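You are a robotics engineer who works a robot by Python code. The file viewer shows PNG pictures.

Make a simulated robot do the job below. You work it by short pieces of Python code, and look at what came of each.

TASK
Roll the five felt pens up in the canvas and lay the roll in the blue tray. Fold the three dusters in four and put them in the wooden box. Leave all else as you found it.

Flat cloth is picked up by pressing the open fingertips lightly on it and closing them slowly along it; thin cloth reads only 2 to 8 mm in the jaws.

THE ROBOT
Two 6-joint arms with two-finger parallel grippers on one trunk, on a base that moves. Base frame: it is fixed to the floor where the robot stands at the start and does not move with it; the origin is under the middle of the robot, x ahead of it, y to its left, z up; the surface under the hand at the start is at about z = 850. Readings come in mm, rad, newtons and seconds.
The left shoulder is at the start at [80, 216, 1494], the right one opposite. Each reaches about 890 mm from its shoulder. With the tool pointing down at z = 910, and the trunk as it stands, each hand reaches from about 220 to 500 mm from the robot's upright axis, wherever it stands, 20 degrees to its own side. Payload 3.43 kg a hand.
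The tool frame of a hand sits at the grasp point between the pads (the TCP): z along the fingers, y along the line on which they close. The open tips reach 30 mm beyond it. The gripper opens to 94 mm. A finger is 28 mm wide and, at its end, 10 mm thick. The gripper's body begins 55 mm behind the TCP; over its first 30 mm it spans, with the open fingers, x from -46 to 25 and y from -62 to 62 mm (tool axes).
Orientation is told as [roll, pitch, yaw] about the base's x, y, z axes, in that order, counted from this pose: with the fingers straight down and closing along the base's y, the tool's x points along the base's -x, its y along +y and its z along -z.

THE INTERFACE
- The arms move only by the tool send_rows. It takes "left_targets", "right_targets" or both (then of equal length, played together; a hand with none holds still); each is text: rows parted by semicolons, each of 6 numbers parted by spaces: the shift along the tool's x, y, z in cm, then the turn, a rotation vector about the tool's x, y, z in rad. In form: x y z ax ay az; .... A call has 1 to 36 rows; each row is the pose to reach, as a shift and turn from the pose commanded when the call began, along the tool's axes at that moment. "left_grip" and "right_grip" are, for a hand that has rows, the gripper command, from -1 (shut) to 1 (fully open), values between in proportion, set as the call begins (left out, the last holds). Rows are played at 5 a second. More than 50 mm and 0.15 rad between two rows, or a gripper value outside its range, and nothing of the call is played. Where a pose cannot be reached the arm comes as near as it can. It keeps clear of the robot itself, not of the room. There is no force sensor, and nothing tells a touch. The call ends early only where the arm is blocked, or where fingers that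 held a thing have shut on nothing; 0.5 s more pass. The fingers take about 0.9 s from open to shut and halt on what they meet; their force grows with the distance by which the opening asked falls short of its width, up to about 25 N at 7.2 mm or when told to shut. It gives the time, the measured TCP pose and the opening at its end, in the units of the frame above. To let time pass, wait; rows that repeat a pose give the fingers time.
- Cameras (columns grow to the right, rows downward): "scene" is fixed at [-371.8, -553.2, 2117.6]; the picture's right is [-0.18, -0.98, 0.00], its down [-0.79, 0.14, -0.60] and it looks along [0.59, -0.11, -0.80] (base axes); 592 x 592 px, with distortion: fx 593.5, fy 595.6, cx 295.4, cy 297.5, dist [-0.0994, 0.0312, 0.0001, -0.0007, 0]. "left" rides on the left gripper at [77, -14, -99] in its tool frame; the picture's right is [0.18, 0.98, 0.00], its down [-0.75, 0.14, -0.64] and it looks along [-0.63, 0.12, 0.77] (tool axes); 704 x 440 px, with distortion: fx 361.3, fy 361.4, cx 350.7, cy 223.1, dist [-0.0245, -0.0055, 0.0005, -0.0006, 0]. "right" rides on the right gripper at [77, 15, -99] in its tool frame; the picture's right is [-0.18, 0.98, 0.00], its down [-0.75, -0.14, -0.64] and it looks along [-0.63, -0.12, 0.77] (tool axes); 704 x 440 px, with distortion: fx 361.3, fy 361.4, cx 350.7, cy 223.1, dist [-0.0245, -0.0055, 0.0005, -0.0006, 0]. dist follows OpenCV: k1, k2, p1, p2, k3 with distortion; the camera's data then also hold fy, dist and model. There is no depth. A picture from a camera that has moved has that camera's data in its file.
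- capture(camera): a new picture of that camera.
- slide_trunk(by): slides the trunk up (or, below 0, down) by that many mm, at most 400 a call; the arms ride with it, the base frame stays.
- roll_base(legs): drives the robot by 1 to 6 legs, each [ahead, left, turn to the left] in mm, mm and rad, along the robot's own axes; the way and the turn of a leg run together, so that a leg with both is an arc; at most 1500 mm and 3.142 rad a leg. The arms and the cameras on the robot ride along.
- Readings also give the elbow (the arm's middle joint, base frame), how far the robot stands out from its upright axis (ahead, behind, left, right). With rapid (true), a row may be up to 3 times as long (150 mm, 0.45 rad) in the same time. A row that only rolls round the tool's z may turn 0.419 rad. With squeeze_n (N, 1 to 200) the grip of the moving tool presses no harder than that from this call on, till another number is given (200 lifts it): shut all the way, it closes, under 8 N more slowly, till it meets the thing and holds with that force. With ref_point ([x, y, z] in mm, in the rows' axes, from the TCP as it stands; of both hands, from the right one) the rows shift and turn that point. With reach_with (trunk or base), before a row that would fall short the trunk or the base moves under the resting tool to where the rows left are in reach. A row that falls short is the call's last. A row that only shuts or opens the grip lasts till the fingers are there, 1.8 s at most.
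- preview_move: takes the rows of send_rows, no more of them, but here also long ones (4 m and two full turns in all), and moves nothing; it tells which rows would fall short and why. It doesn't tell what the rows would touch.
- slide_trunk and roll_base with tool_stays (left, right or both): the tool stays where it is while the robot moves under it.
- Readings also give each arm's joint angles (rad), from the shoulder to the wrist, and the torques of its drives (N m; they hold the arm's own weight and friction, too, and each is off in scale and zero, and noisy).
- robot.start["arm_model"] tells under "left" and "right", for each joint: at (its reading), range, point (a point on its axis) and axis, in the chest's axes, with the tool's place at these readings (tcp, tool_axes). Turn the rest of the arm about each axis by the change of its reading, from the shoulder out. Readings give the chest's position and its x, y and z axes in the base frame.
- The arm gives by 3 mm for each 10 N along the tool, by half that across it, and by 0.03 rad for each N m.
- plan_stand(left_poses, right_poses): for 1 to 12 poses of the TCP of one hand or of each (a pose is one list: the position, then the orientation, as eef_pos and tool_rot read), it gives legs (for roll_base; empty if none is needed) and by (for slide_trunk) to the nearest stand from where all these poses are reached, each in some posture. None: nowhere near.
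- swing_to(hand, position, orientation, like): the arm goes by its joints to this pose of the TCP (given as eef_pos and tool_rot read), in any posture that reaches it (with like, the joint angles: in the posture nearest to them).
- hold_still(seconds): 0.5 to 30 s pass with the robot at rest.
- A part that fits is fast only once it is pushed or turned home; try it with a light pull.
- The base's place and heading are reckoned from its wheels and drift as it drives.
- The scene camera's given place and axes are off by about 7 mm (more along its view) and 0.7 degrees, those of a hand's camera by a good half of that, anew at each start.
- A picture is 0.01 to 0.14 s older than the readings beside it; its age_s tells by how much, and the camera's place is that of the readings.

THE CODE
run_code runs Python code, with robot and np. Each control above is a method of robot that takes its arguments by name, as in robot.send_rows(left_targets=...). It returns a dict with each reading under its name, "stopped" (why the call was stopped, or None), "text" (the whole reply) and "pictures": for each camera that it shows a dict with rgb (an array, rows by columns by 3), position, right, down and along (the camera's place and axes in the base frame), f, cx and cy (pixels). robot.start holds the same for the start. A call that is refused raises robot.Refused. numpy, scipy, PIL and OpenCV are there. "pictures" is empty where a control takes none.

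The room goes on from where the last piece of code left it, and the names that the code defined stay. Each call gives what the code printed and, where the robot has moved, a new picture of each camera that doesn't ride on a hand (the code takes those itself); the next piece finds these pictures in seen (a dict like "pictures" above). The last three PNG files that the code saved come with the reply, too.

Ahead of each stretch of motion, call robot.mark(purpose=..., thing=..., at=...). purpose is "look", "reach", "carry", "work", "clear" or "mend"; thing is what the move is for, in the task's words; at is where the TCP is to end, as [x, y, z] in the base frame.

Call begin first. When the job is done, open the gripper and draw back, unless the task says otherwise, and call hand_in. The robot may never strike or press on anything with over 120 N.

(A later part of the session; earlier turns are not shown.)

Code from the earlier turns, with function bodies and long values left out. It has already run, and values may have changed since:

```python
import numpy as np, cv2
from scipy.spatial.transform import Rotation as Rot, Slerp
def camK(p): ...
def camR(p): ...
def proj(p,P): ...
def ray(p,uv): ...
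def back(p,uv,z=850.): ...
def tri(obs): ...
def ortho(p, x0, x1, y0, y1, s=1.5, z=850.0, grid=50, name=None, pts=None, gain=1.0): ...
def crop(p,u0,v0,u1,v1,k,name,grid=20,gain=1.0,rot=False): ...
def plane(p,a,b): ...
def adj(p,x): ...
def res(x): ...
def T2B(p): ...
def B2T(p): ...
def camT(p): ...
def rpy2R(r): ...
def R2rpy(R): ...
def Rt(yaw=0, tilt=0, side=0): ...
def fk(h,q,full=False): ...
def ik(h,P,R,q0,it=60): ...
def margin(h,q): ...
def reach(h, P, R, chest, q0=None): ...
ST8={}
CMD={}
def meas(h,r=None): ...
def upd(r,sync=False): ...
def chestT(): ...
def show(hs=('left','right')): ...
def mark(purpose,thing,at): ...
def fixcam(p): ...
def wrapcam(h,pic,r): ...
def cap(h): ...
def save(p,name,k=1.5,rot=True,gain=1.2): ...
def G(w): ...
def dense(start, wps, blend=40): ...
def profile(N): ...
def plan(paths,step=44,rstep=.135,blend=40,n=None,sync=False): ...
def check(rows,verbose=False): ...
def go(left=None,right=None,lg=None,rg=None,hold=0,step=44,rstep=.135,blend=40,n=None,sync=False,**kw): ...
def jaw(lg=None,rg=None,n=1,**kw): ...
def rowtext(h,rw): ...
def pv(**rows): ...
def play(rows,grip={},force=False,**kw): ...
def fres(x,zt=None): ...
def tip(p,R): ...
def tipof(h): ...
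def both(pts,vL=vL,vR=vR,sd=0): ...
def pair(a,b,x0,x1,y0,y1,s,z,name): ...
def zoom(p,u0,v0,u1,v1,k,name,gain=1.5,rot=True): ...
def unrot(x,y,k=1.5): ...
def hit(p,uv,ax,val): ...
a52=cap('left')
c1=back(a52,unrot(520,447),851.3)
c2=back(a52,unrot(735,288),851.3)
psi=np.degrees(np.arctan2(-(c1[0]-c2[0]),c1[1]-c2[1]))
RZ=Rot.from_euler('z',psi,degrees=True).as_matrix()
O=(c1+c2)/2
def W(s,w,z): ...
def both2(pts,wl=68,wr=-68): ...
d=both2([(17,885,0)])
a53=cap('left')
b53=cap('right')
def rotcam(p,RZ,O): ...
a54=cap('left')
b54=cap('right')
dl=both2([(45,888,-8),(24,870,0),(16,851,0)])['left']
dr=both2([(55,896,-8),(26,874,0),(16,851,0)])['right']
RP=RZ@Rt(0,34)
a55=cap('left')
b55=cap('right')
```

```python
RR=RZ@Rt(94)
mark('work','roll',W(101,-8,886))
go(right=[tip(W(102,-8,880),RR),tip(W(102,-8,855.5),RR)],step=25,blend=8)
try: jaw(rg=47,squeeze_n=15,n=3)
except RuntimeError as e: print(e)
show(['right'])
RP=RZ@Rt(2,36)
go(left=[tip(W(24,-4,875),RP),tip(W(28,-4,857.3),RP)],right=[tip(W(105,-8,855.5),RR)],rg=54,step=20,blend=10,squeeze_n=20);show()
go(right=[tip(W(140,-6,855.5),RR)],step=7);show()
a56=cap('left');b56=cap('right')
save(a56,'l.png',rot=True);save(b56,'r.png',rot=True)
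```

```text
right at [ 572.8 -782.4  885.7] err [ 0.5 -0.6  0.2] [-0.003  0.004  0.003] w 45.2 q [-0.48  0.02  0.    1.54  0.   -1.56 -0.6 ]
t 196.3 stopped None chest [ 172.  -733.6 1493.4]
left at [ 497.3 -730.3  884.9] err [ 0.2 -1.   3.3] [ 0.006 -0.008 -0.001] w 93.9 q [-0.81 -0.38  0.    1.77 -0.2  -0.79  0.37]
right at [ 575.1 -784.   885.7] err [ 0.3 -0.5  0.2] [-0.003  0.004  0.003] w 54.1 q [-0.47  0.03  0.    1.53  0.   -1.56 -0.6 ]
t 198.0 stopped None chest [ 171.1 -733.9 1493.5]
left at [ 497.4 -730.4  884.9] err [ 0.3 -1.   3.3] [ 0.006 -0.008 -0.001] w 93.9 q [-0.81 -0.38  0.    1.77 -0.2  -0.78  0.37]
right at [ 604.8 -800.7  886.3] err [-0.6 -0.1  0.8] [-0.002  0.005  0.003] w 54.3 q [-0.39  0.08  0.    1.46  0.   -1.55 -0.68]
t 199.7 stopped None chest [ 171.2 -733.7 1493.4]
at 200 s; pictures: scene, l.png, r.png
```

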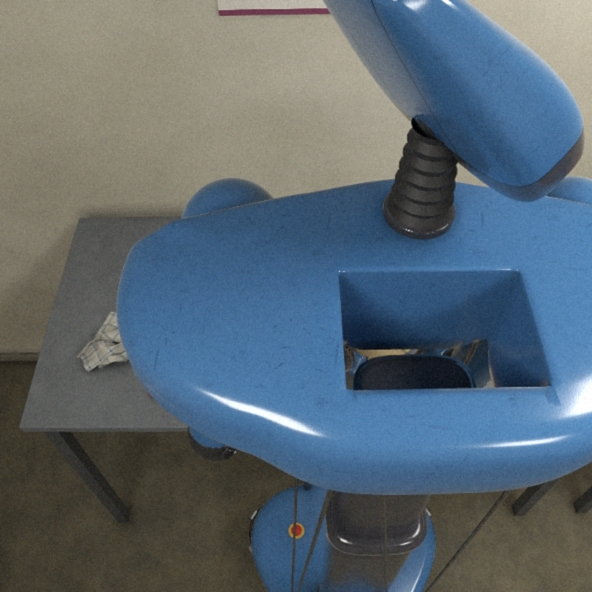

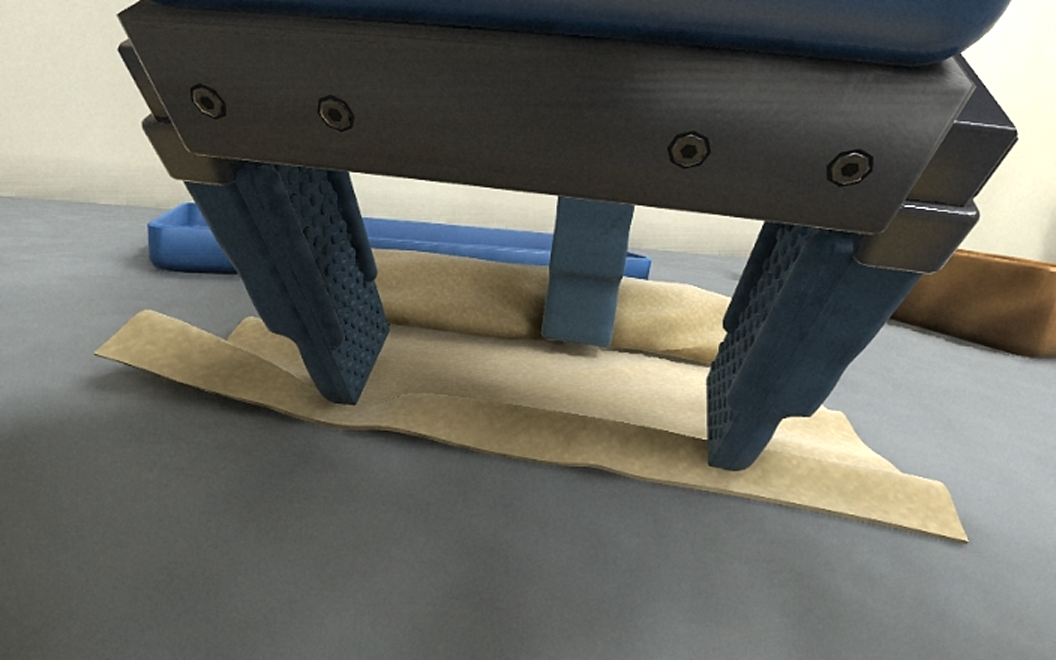

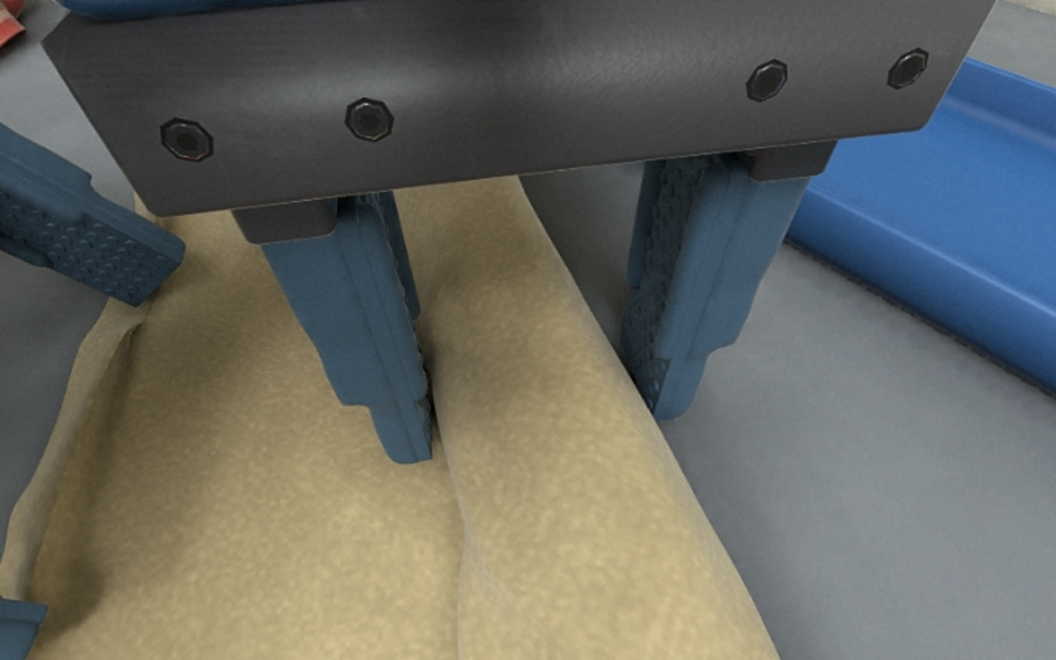

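```python
d=both2([(22,886,0)],66,-72)
d['right']=[tip(W(139,-6,872),RR),tip(W(130,-25,908),RR),tip(W(45,-75,905),RZ@Rt(91))]+d['right']
d['left']=[tip(W(24,-2,880),RP),tip(W(10,55,903),RZ@Rt(-45,18))]+d['left']
rows=plan(d,step=40,blend=20)
mark('reach','canvas',d['right'][-1][0])
play({h:r[:3] for h,r in rows.items()},{'right':62})
play({h:r[3:] for h,r in rows.items()},{'right':40,'left':40});show()
a57=cap('left');b57=cap('right')
pair(rotcam(a57,RZ,O),rotcam(b57,RZ,O),-30,210,-160,140,2.2,852,'o1.png')
save(a57,'l.png',rot=True);save(b57,'r.png',rot=True)
```

```text
left at [ 544.6 -677.3  917. ] err [ 0.2 -0.8  1. ] [0.002 0.003 0.001] w 39.9 q [-0.5  -0.06  0.    1.72  0.   -1.67 -1.64]
right at [ 471.  -793.9  915.9] err [ 0.6 -1.  -0.1] [0.    0.    0.001] w 39.7 q [-0.61 -0.24  0.    1.89  0.   -1.65 -0.39]
t 203.6 stopped None chest [ 172.2 -733.8 1493.4]
at 204 s; pictures: scene, o1.png, l.png, r.png
```

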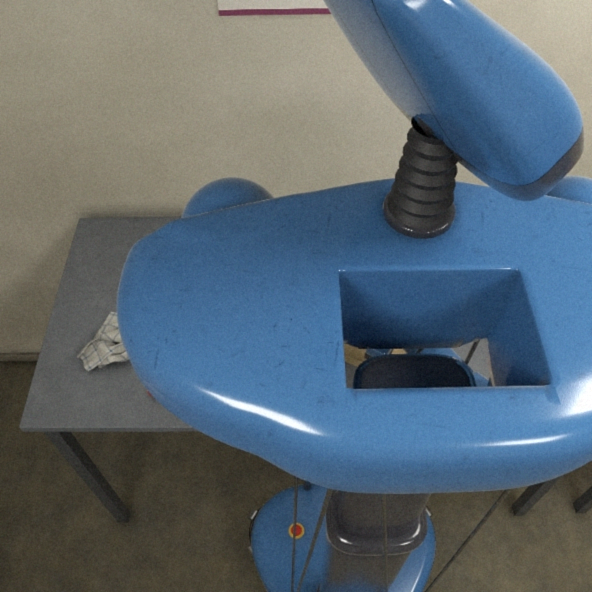

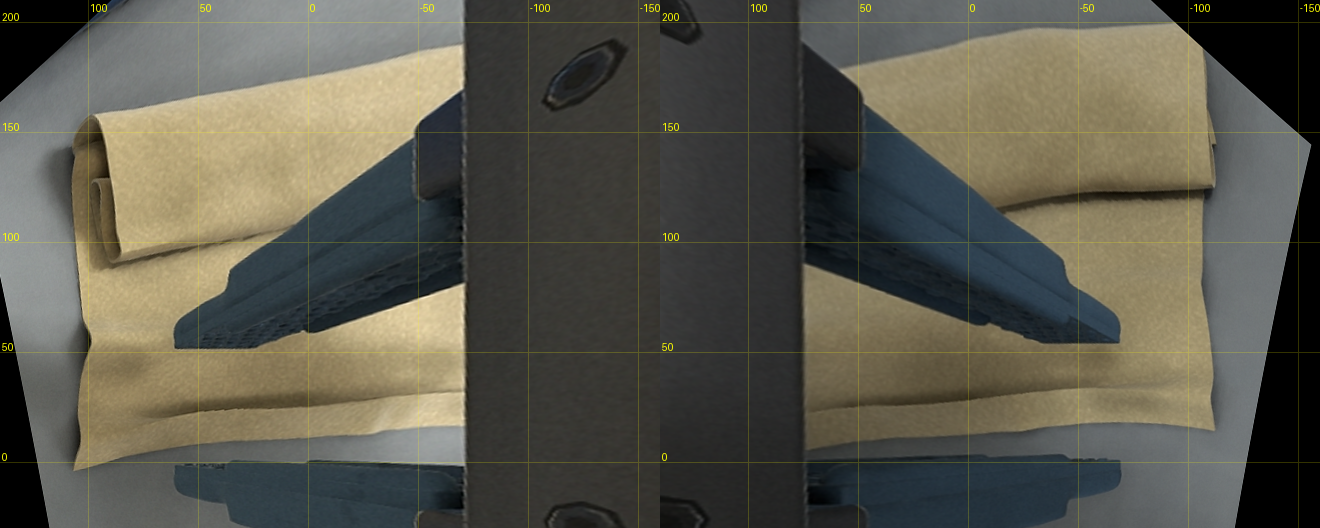

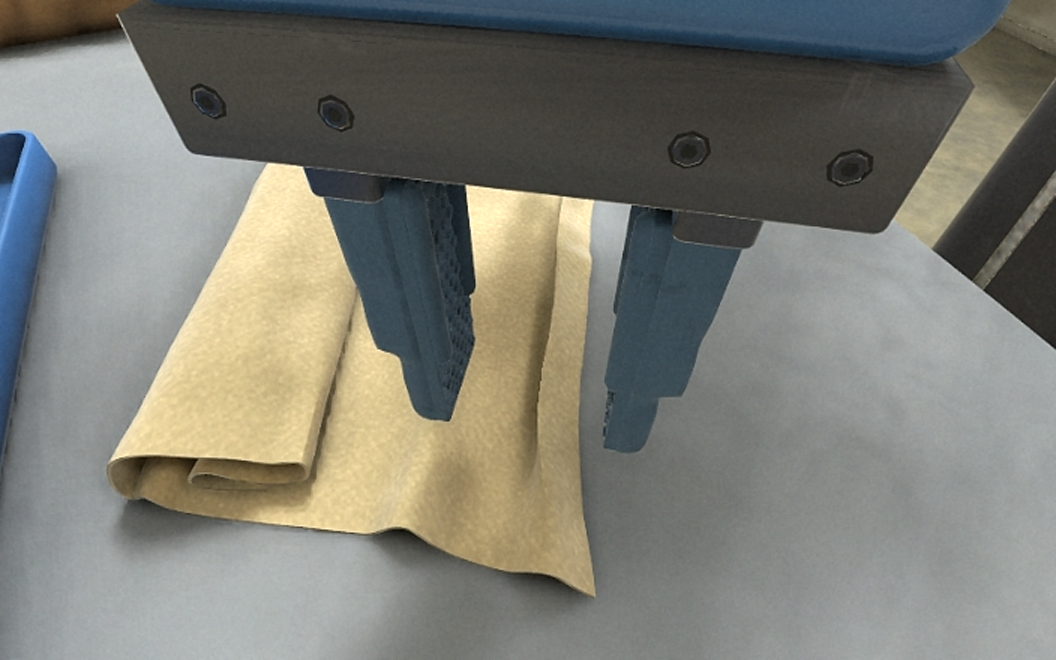

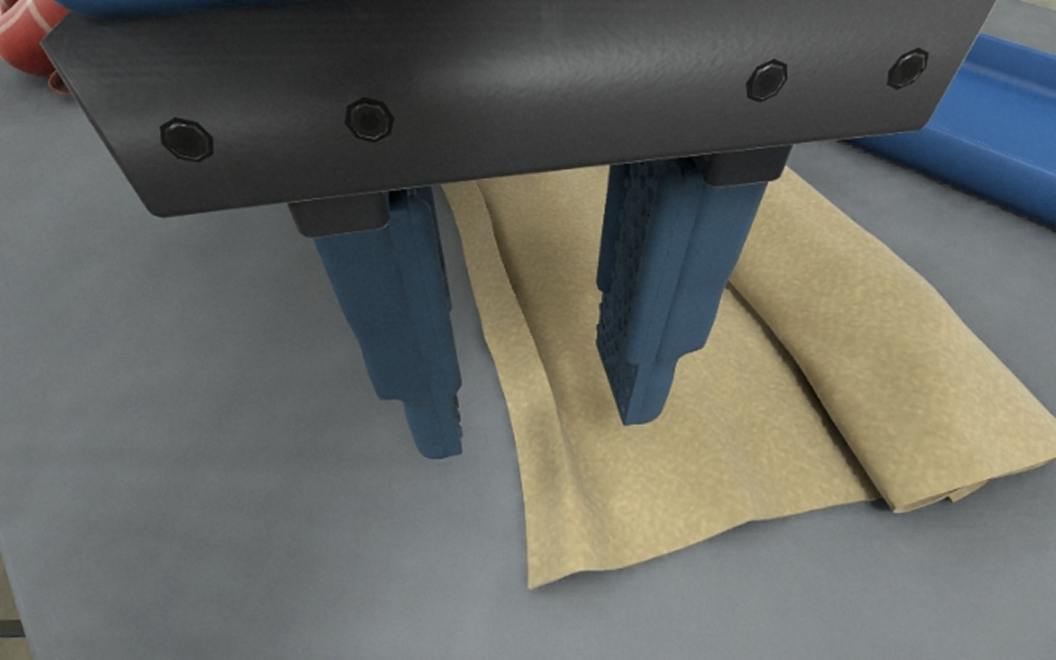

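```python
def hp(h,pts,w,dy=7):
    return [tip(W(s,w+0.12*(s-20),z),RZ@Rot.from_euler('z',dy,degrees=True).as_matrix()@Rt(-90 if h=='left' else 90,t)) for s,z,t in pts]
go(left=hp('left',[(20,866,0),(20,850.3,0)],62),right=hp('right',[(31,866,0),(31,850.3,0)],-76),lg=32,rg=32,step=20,blend=8)
jaw(lg=0,rg=0,squeeze_n=7);print(ST8['left_grip_width'],ST8['right_grip_width'])
def arc(c,r): return [(c-r*np.cos(t),853+r*np.sin(t),tl) for t,tl in zip(np.radians([20,50,80]),[0,-3,-7])]
dl=hp('left',arc(79,57)+[(98,903,-12),(117,888,-16)],62)
dr=hp('right',arc(105,71)+[(130,915,-12),(155,888,-16)],-76)
mark('work','canvas',dr[-1][0])
go(left=dl,right=dr,lg=0,rg=0,squeeze_n=20,step=14,blend=14,sync=True);show()
a58=cap('left');b58=cap('right')
pair(rotcam(a58,RZ,O),rotcam(b58,RZ,O),40,220,-160,140,2.2,865,'o1.png')
save(a58,'l.png',rot=True);save(b58,'r.png',rot=True)
```

```text
2.7 2.9
left at [ 636.4 -725.7  917.5] err [ 0.2 -1.1  0.7] [ 0.003 -0.002  0.001] w 2.5 q [-0.49  0.42  0.    1.08  0.01 -1.77 -1.52]
right at [ 597.7 -858.2  916.7] err [ 1.  -0.7 -0.1] [-0.004 -0.002  0.002] w 2.5 q [-0.17  0.13  0.    1.48  0.16 -1.84 -0.93]
t 210.2 stopped None chest [ 172.6 -733.8 1493.4]
at 210 s; pictures: scene, o1.png, l.png, r.png
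```

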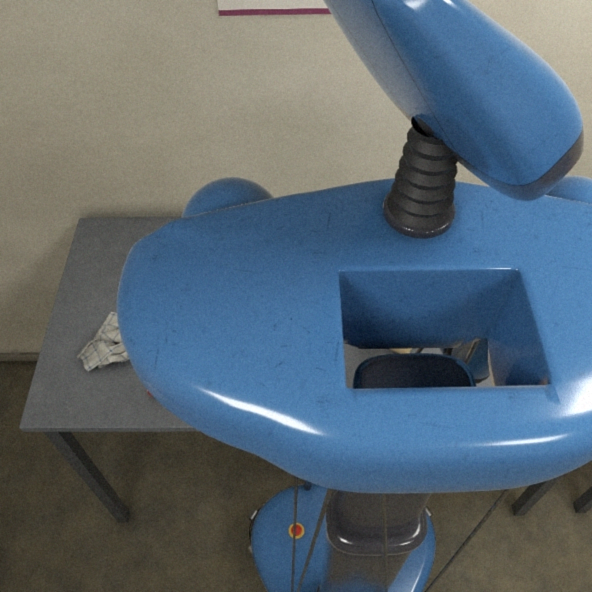

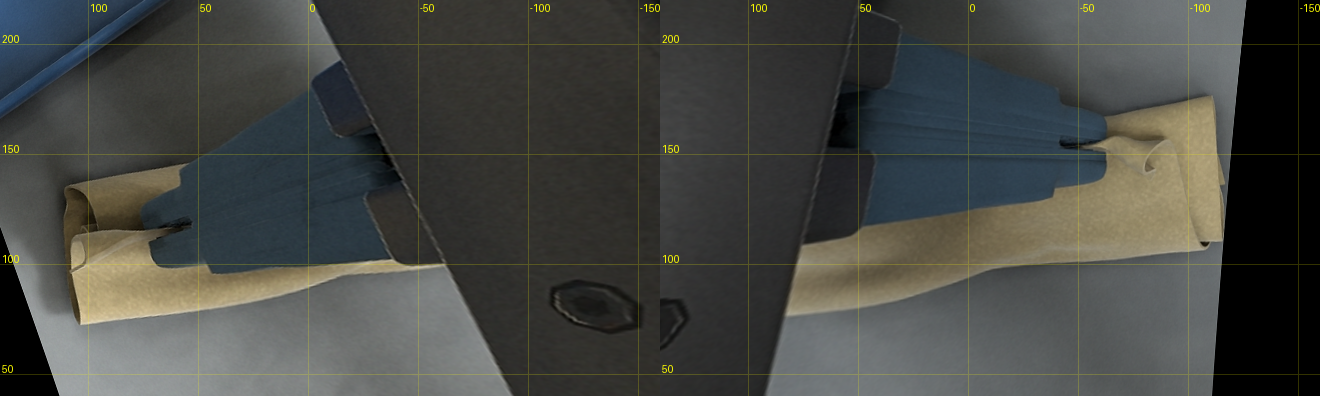

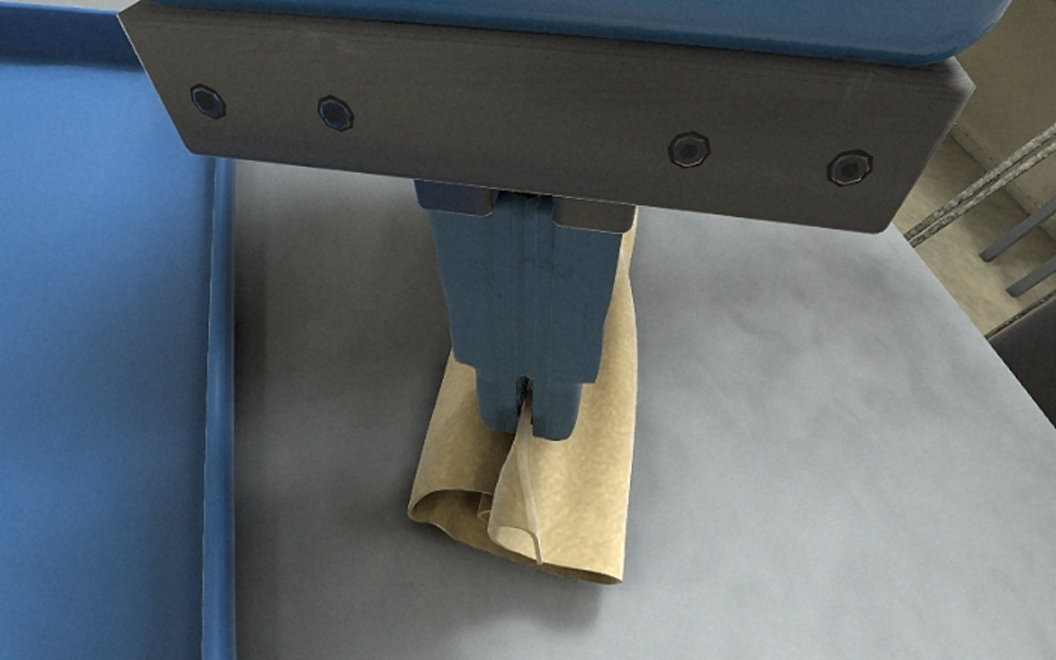

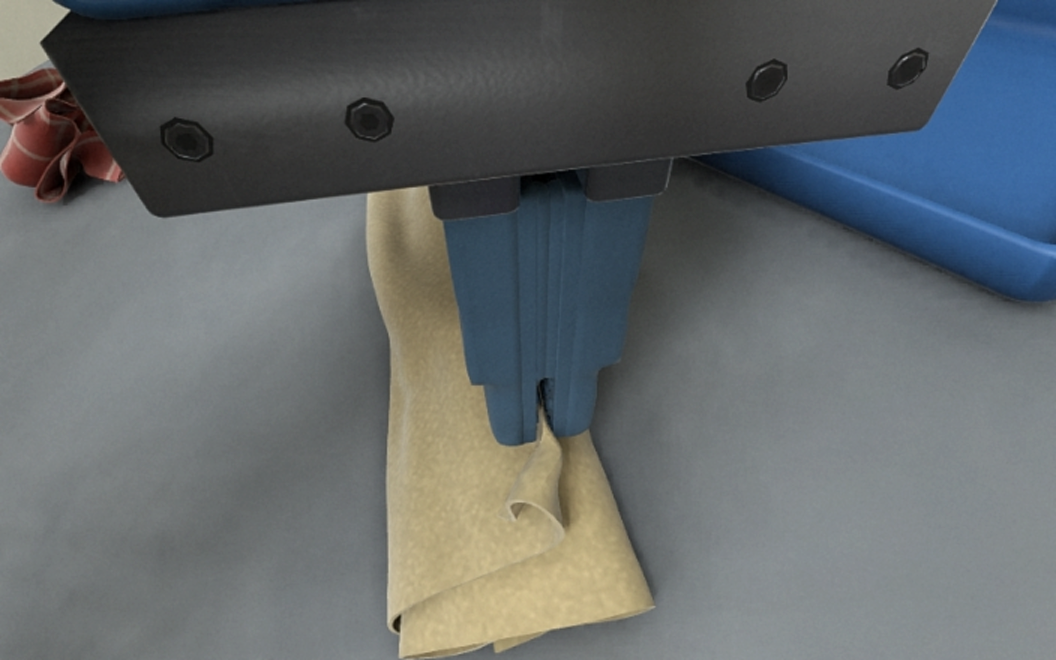

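```python
go(left=hp('left',[(133,886,-18)],62),right=hp('right',[(161,886,-18)],-76),step=10,sync=True)
jaw(lg=12,rg=12)
mark('work','canvas',W(190,-56,900))
go(left=hp('left',[(152,884,-18),(165,868,-18),(176,866,-16),(176,905,-10)],62),right=hp('right',[(179,884,-18),(192,868,-18),(203,866,-16),(203,905,-10)],-76),step=12,blend=7,sync=True);show()
a59=cap('left');b59=cap('right')
pair(rotcam(a59,RZ,O),rotcam(b59,RZ,O),50,230,-150,140,2.3,865,'o1.png')
save(a59,'l.png',rot=True);save(b59,'r.png',rot=True)
```

```text
left at [ 686.3 -749.2  934.6] err [-0.7 -0.3  0.1] [0.005 0.001 0.001] w 12.5 q [-0.49  0.53  0.    0.95  0.   -1.66 -1.52]
right at [ 638.5 -877.6  934.4] err [ 1.  -0.5 -0.1] [0.003 0.002 0.002] w 12.5 q [-0.13  0.18  0.    1.48  0.1  -1.81 -0.98]
t 214.2 stopped None chest [ 172.  -733.5 1493.4]
at 214 s; pictures: scene, o1.png, l.png, r.png
```

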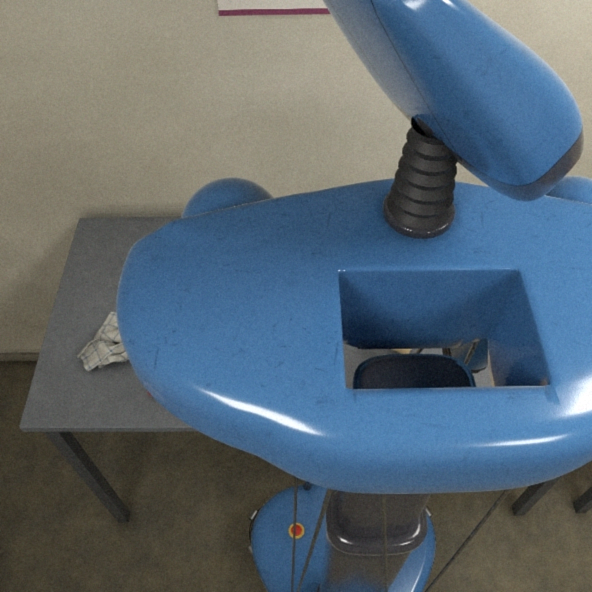

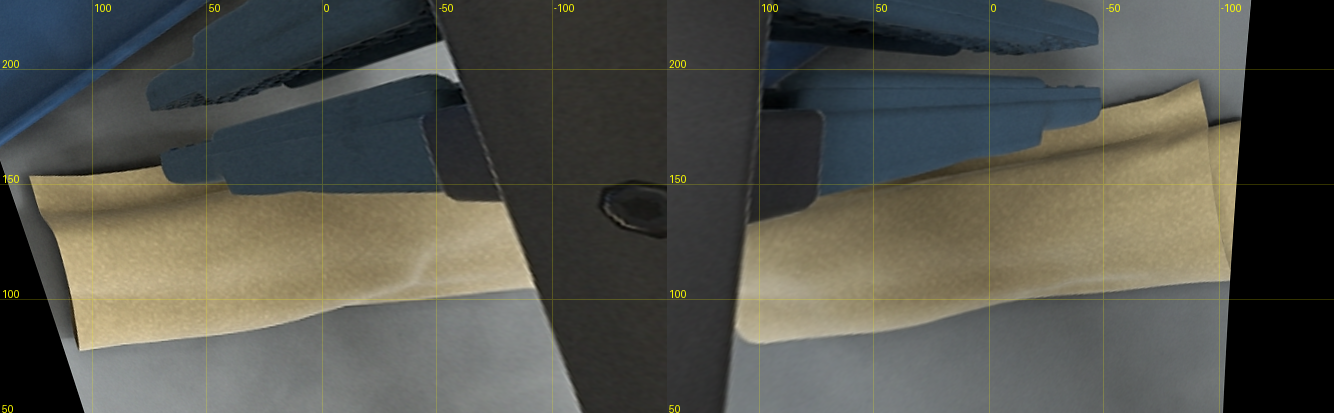

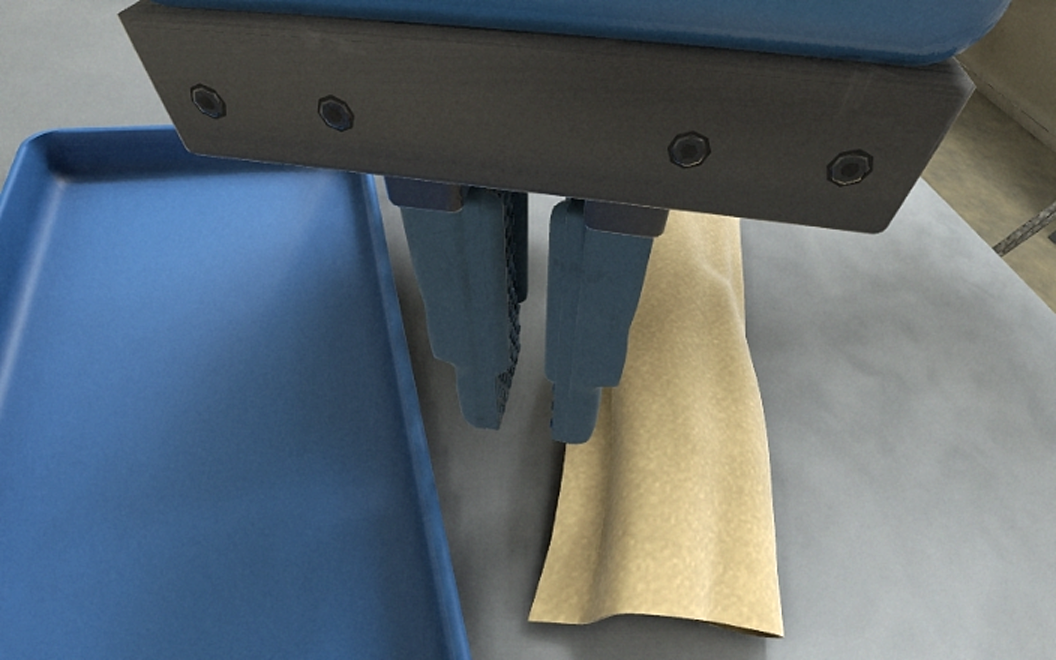

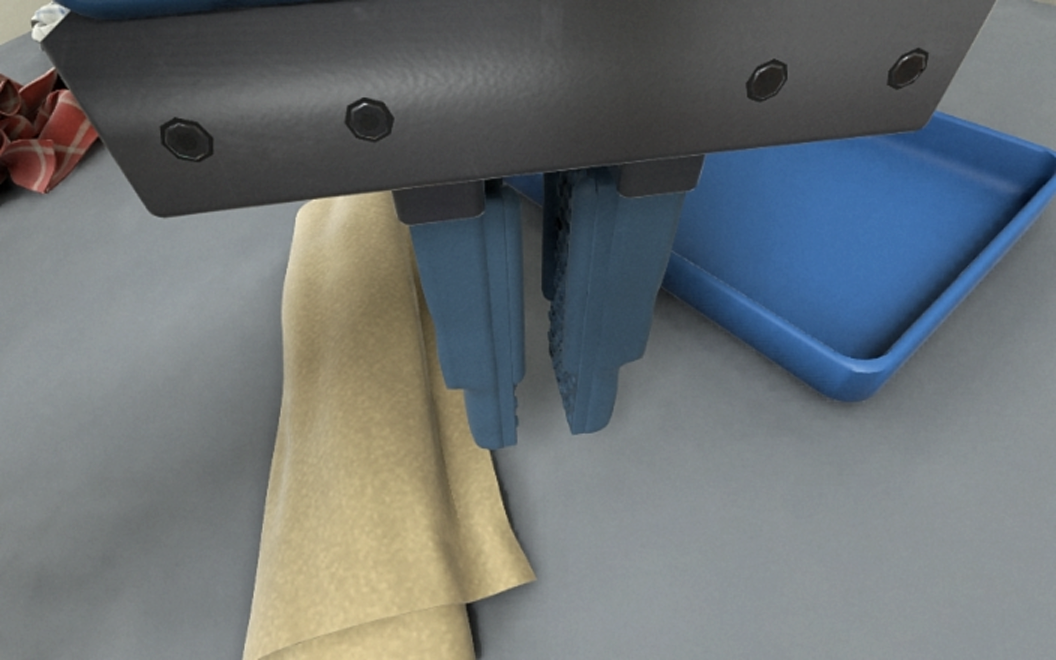

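```python
show()
L=cap('left'); R_=cap('right')
save(L,'l.png'); save(R_,'r.png')
import inspect
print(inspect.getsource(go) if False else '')
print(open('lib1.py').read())
```

```text
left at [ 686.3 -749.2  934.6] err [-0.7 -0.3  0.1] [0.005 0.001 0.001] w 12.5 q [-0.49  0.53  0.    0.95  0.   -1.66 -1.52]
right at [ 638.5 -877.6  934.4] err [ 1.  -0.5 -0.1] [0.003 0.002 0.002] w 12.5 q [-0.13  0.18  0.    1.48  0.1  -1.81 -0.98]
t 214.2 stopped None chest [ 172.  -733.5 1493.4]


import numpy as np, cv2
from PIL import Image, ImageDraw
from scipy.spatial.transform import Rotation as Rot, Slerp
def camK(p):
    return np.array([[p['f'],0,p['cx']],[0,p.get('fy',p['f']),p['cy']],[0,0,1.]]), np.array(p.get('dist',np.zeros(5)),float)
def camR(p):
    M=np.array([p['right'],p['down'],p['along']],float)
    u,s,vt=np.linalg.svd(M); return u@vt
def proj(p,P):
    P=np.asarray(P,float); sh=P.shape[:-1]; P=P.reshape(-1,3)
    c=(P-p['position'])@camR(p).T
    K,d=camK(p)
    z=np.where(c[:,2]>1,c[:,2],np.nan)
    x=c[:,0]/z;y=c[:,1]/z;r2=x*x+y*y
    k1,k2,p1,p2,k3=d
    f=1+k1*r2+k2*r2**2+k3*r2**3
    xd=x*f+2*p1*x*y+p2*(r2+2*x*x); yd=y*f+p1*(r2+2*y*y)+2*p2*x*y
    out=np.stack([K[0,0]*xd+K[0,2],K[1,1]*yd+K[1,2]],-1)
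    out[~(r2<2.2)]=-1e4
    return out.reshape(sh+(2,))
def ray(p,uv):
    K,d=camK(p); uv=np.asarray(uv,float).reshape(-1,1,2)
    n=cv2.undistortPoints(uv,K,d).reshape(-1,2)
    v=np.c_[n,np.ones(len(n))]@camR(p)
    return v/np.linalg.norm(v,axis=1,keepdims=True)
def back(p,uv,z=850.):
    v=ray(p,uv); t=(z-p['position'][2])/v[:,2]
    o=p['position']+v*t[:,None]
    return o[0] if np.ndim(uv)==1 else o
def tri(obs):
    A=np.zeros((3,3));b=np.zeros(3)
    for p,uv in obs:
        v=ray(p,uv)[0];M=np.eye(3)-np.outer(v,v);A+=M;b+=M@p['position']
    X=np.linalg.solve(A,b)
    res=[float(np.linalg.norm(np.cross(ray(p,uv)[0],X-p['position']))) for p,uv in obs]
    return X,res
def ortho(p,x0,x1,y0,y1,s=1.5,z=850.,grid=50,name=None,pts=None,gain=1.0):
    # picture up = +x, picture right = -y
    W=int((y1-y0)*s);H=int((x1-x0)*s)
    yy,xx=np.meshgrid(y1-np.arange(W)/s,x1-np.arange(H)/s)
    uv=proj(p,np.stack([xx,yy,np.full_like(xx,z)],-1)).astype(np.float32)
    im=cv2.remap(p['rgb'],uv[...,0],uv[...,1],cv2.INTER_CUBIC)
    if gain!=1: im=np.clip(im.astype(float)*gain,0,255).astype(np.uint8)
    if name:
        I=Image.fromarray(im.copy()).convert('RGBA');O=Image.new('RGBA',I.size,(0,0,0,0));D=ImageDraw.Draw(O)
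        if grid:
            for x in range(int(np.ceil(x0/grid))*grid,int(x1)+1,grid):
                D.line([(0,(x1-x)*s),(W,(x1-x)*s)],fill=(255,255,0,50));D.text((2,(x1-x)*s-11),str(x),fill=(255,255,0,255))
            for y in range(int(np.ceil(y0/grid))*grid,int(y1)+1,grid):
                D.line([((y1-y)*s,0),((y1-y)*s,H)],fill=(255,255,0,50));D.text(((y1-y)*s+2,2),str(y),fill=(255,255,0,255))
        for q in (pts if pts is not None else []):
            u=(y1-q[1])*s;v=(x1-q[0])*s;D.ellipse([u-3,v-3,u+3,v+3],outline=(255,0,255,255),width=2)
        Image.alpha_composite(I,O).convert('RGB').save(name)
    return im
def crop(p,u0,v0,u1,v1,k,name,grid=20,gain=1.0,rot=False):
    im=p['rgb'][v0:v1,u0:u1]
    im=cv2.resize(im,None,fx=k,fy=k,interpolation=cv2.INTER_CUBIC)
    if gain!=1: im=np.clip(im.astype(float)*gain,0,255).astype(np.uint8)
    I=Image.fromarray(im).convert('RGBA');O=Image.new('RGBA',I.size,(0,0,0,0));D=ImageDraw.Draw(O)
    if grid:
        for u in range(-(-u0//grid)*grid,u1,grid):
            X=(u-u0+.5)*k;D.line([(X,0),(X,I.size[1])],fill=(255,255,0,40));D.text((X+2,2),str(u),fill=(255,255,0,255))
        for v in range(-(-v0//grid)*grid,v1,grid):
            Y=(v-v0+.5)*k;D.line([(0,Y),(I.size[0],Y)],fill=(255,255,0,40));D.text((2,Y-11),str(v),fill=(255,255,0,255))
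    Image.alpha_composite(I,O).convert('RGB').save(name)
at 214 s; pictures: l.png, r.png
```

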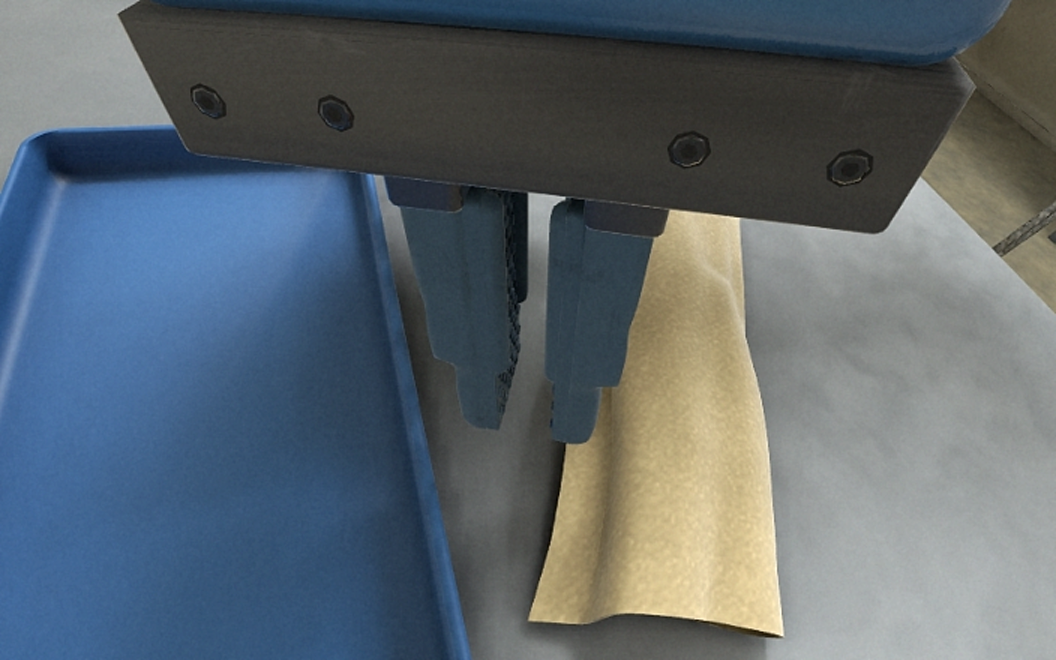

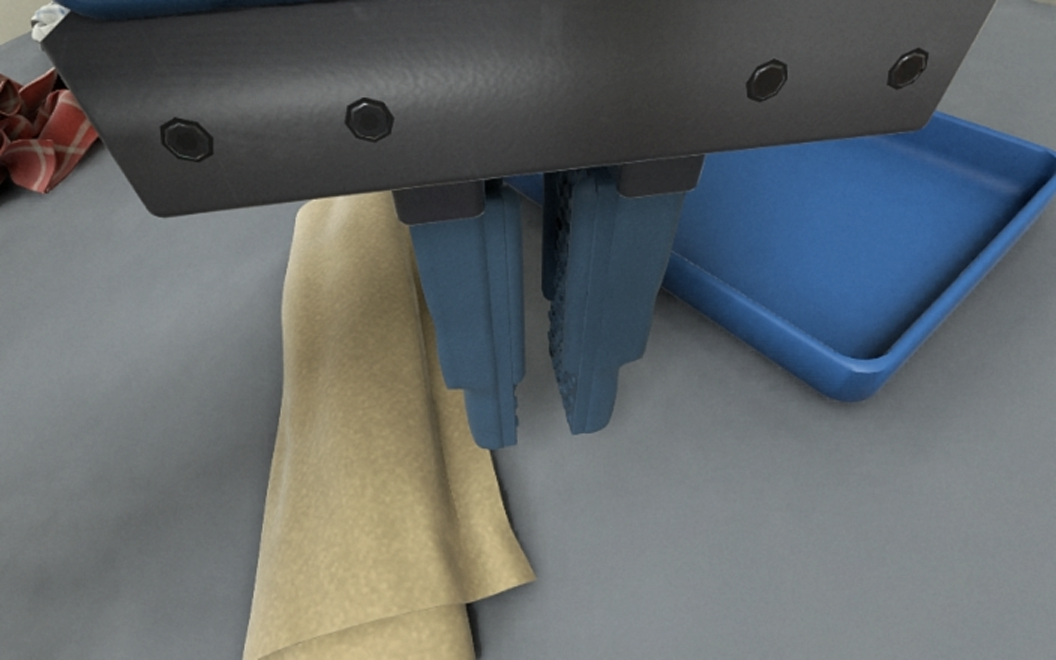

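```python
a=ortho(rotcam(L,RZ,O),50,220,-140,140,s=3.5,z=868,grid=20,name='a.png',gain=1.2)
b=ortho(rotcam(R_,RZ,O),50,220,-140,140,s=3.5,z=868,grid=20,name='b.png',gain=1.2)
print(W(127,0,885), W(135,0,885))
```

```text
[ 597.66128038 -788.52530047  885.        ] [ 604.41236855 -792.8174804   885.        ]
at 214 s; pictures: a.png, b.png
```

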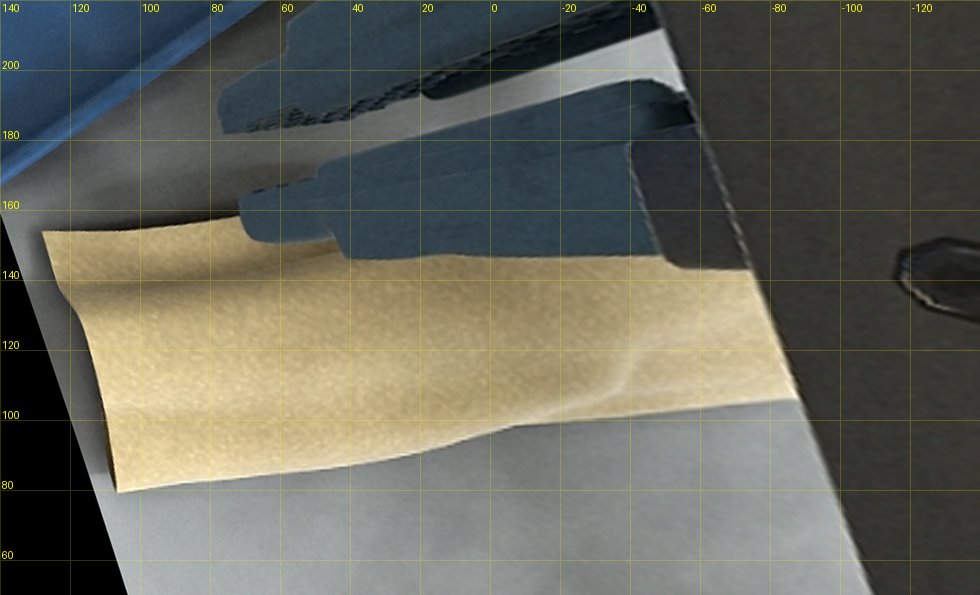

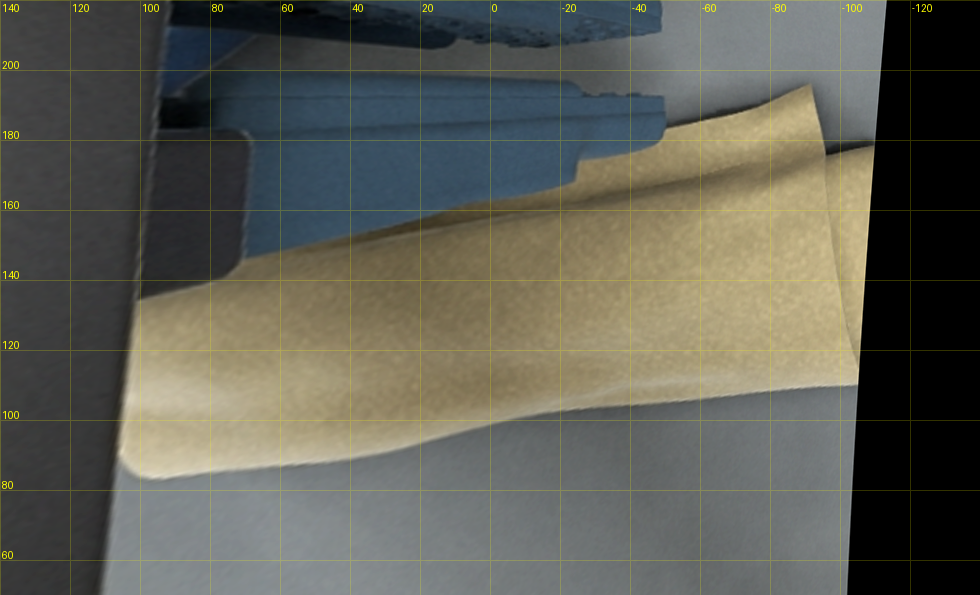

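```python
Rg=RZ@Rt(99)
pg=W(133,0,885)
mark('reach','canvas roll',pg)
go(left=[((690,-700,965),None),((715,-560,965),Rt(-92,5,-20))],
   right=[((620,-835,945),Rg),(pg+[0,0,35],Rg)],rg=85,squeeze_n=20)
show()
L=cap('left');R_=cap('right');save(L,'l.png');save(R_,'r.png')
```

```text
left at [ 714.5 -560.2  966.1] err [-0.5 -0.2  1.1] [ 0.003 -0.002  0.001] w 12.5 q [ 0.06  0.25  0.    1.45  0.35 -1.63 -1.63]
right at [ 603.5 -792.3  920.4] err [ 0.8 -0.5  0.4] [0. 0. 0.] w 84.5 q [-0.42  0.08  0.    1.58  0.   -1.66 -0.74]
t 216.3 stopped None chest [ 172.2 -733.5 1493.4]
at 216 s; pictures: scene, l.png, r.png
```

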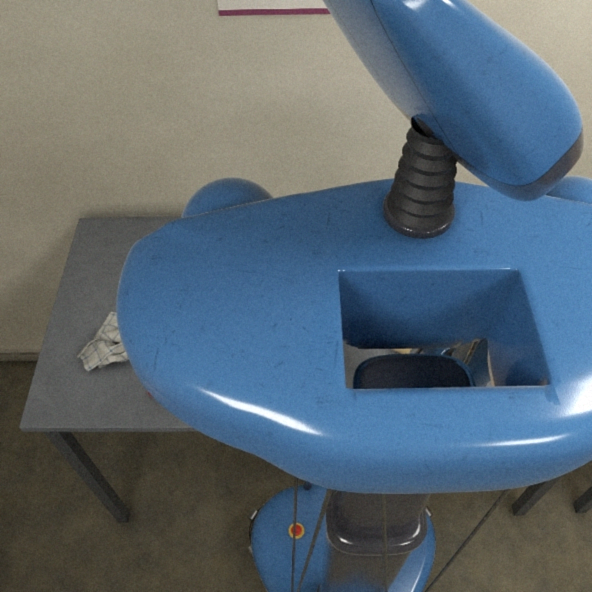

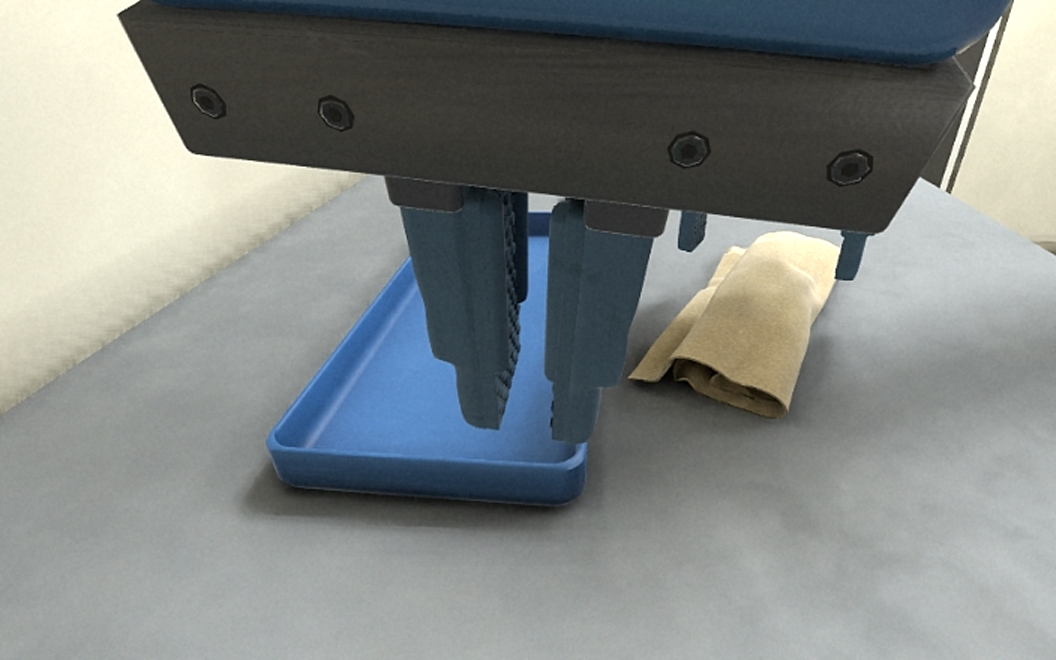

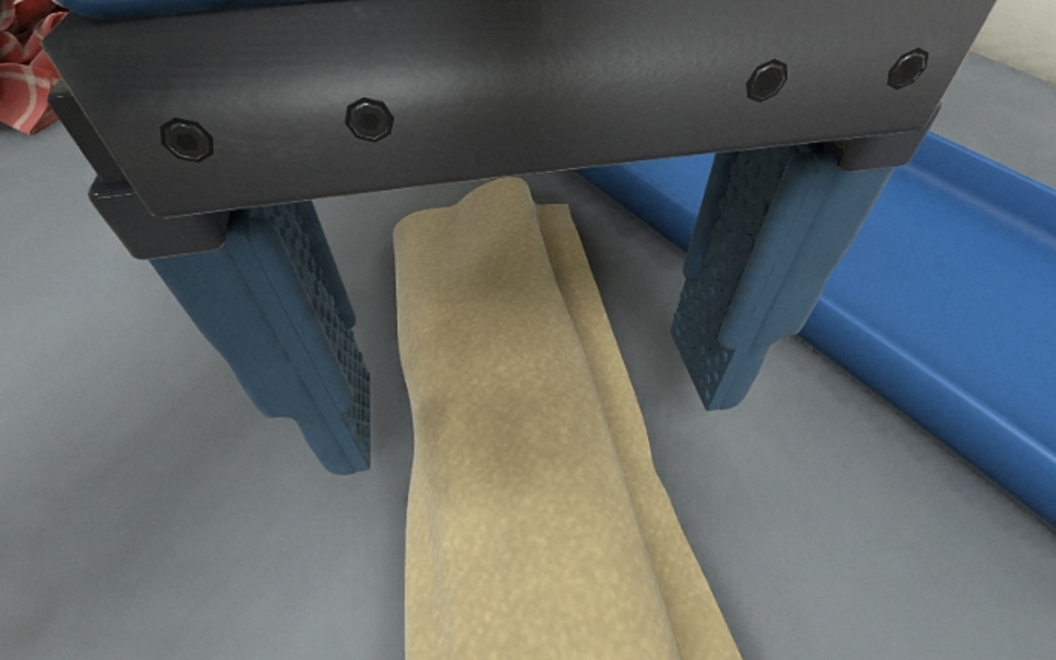

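```python
print(pg)
P,R=CMD['right']
pts=[pg+R@np.array([x,y,25]) for x in(-14,14) for y in(-42.2,42.2)]
pl=[RZ.T@(p-O) for p in pts]
ortho(rotcam(R_,RZ,O),50,220,-100,140,s=3.5,z=860,grid=20,name='b.png',gain=1.2,pts=pl)
zoom(L,90,130,300,320,5,'a.png')
```

```text
[ 602.7245965  -791.74443541  885.        ]
at 216 s; pictures: b.png, a.png
```

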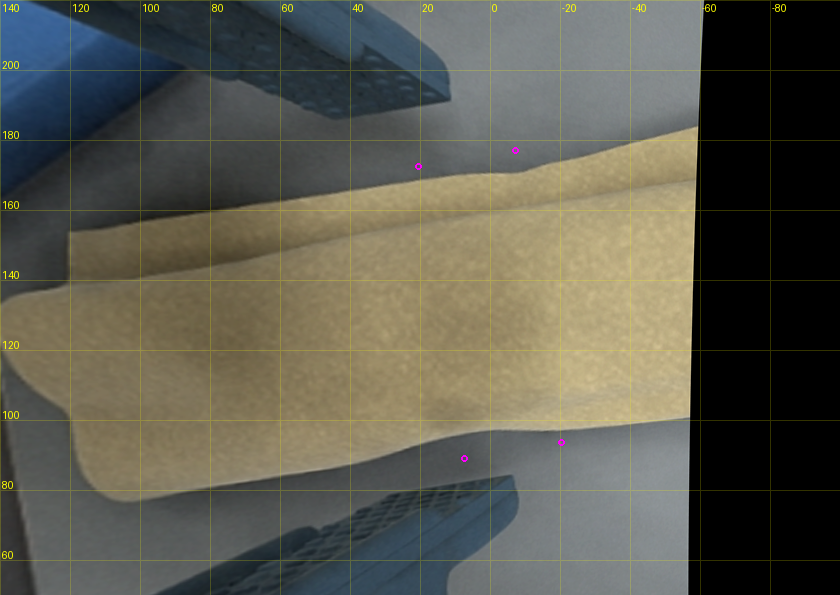

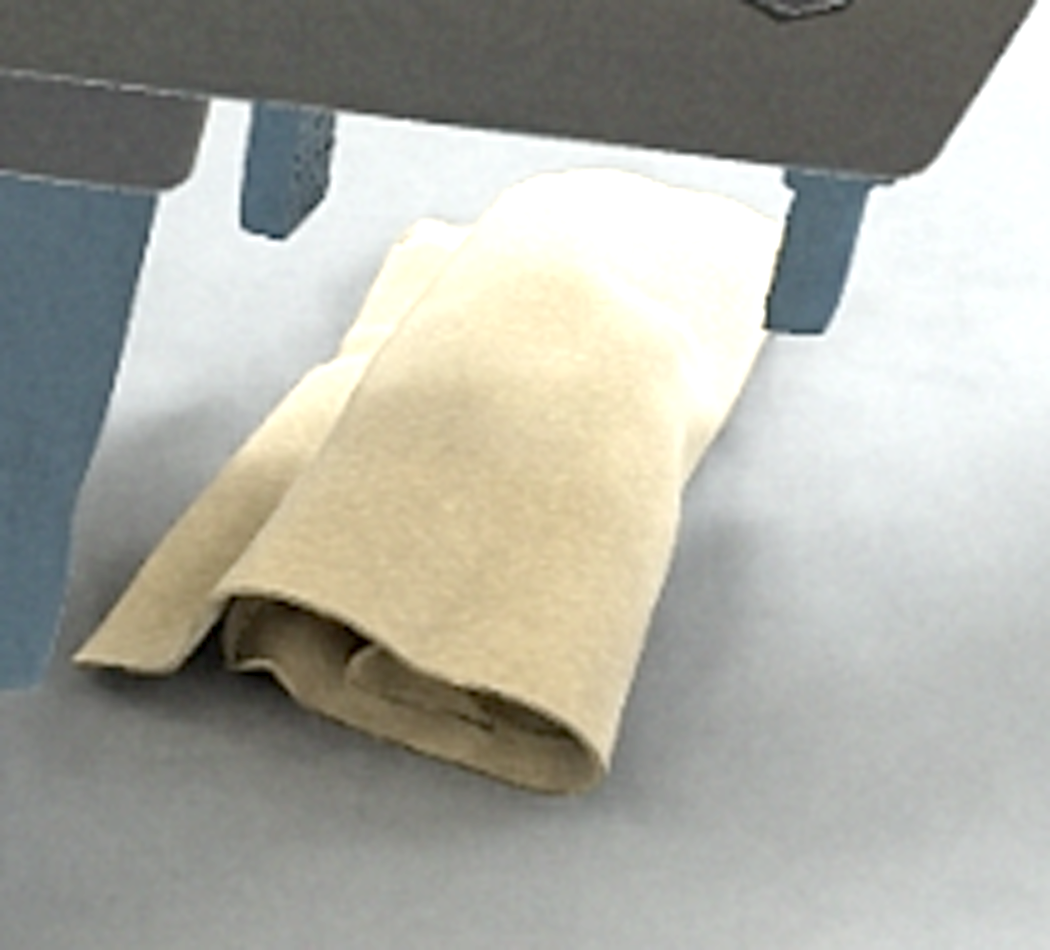

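```python
pg=W(132,0,885.5)
go(right=[(pg,Rg)],step=20)
show(['right'])
jaw(rg=25,squeeze_n=5)
show(['right'])
L=cap('left');R_=cap('right');zoom(L,90,130,300,320,5,'a.png');save(R_,'r.png')
```

```text
right at [ 602.7 -791.8  885.8] err [ 0.8 -0.6  0.3] [0.001 0.002 0.   ] w 84.5 q [-0.42  0.08  0.    1.46  0.   -1.55 -0.74]
t 217.2 stopped None chest [ 172.2 -733.6 1493.4]
right at [ 602.7 -791.2  886.3] err [0.8 0.  0.8] [-0.001  0.004  0.   ] w 44.3 q [-0.42  0.09  0.    1.46  0.   -1.55 -0.74]
t 220.3 stopped None chest [ 172.  -733.5 1493.4]
at 221 s; pictures: scene, a.png, r.png
```

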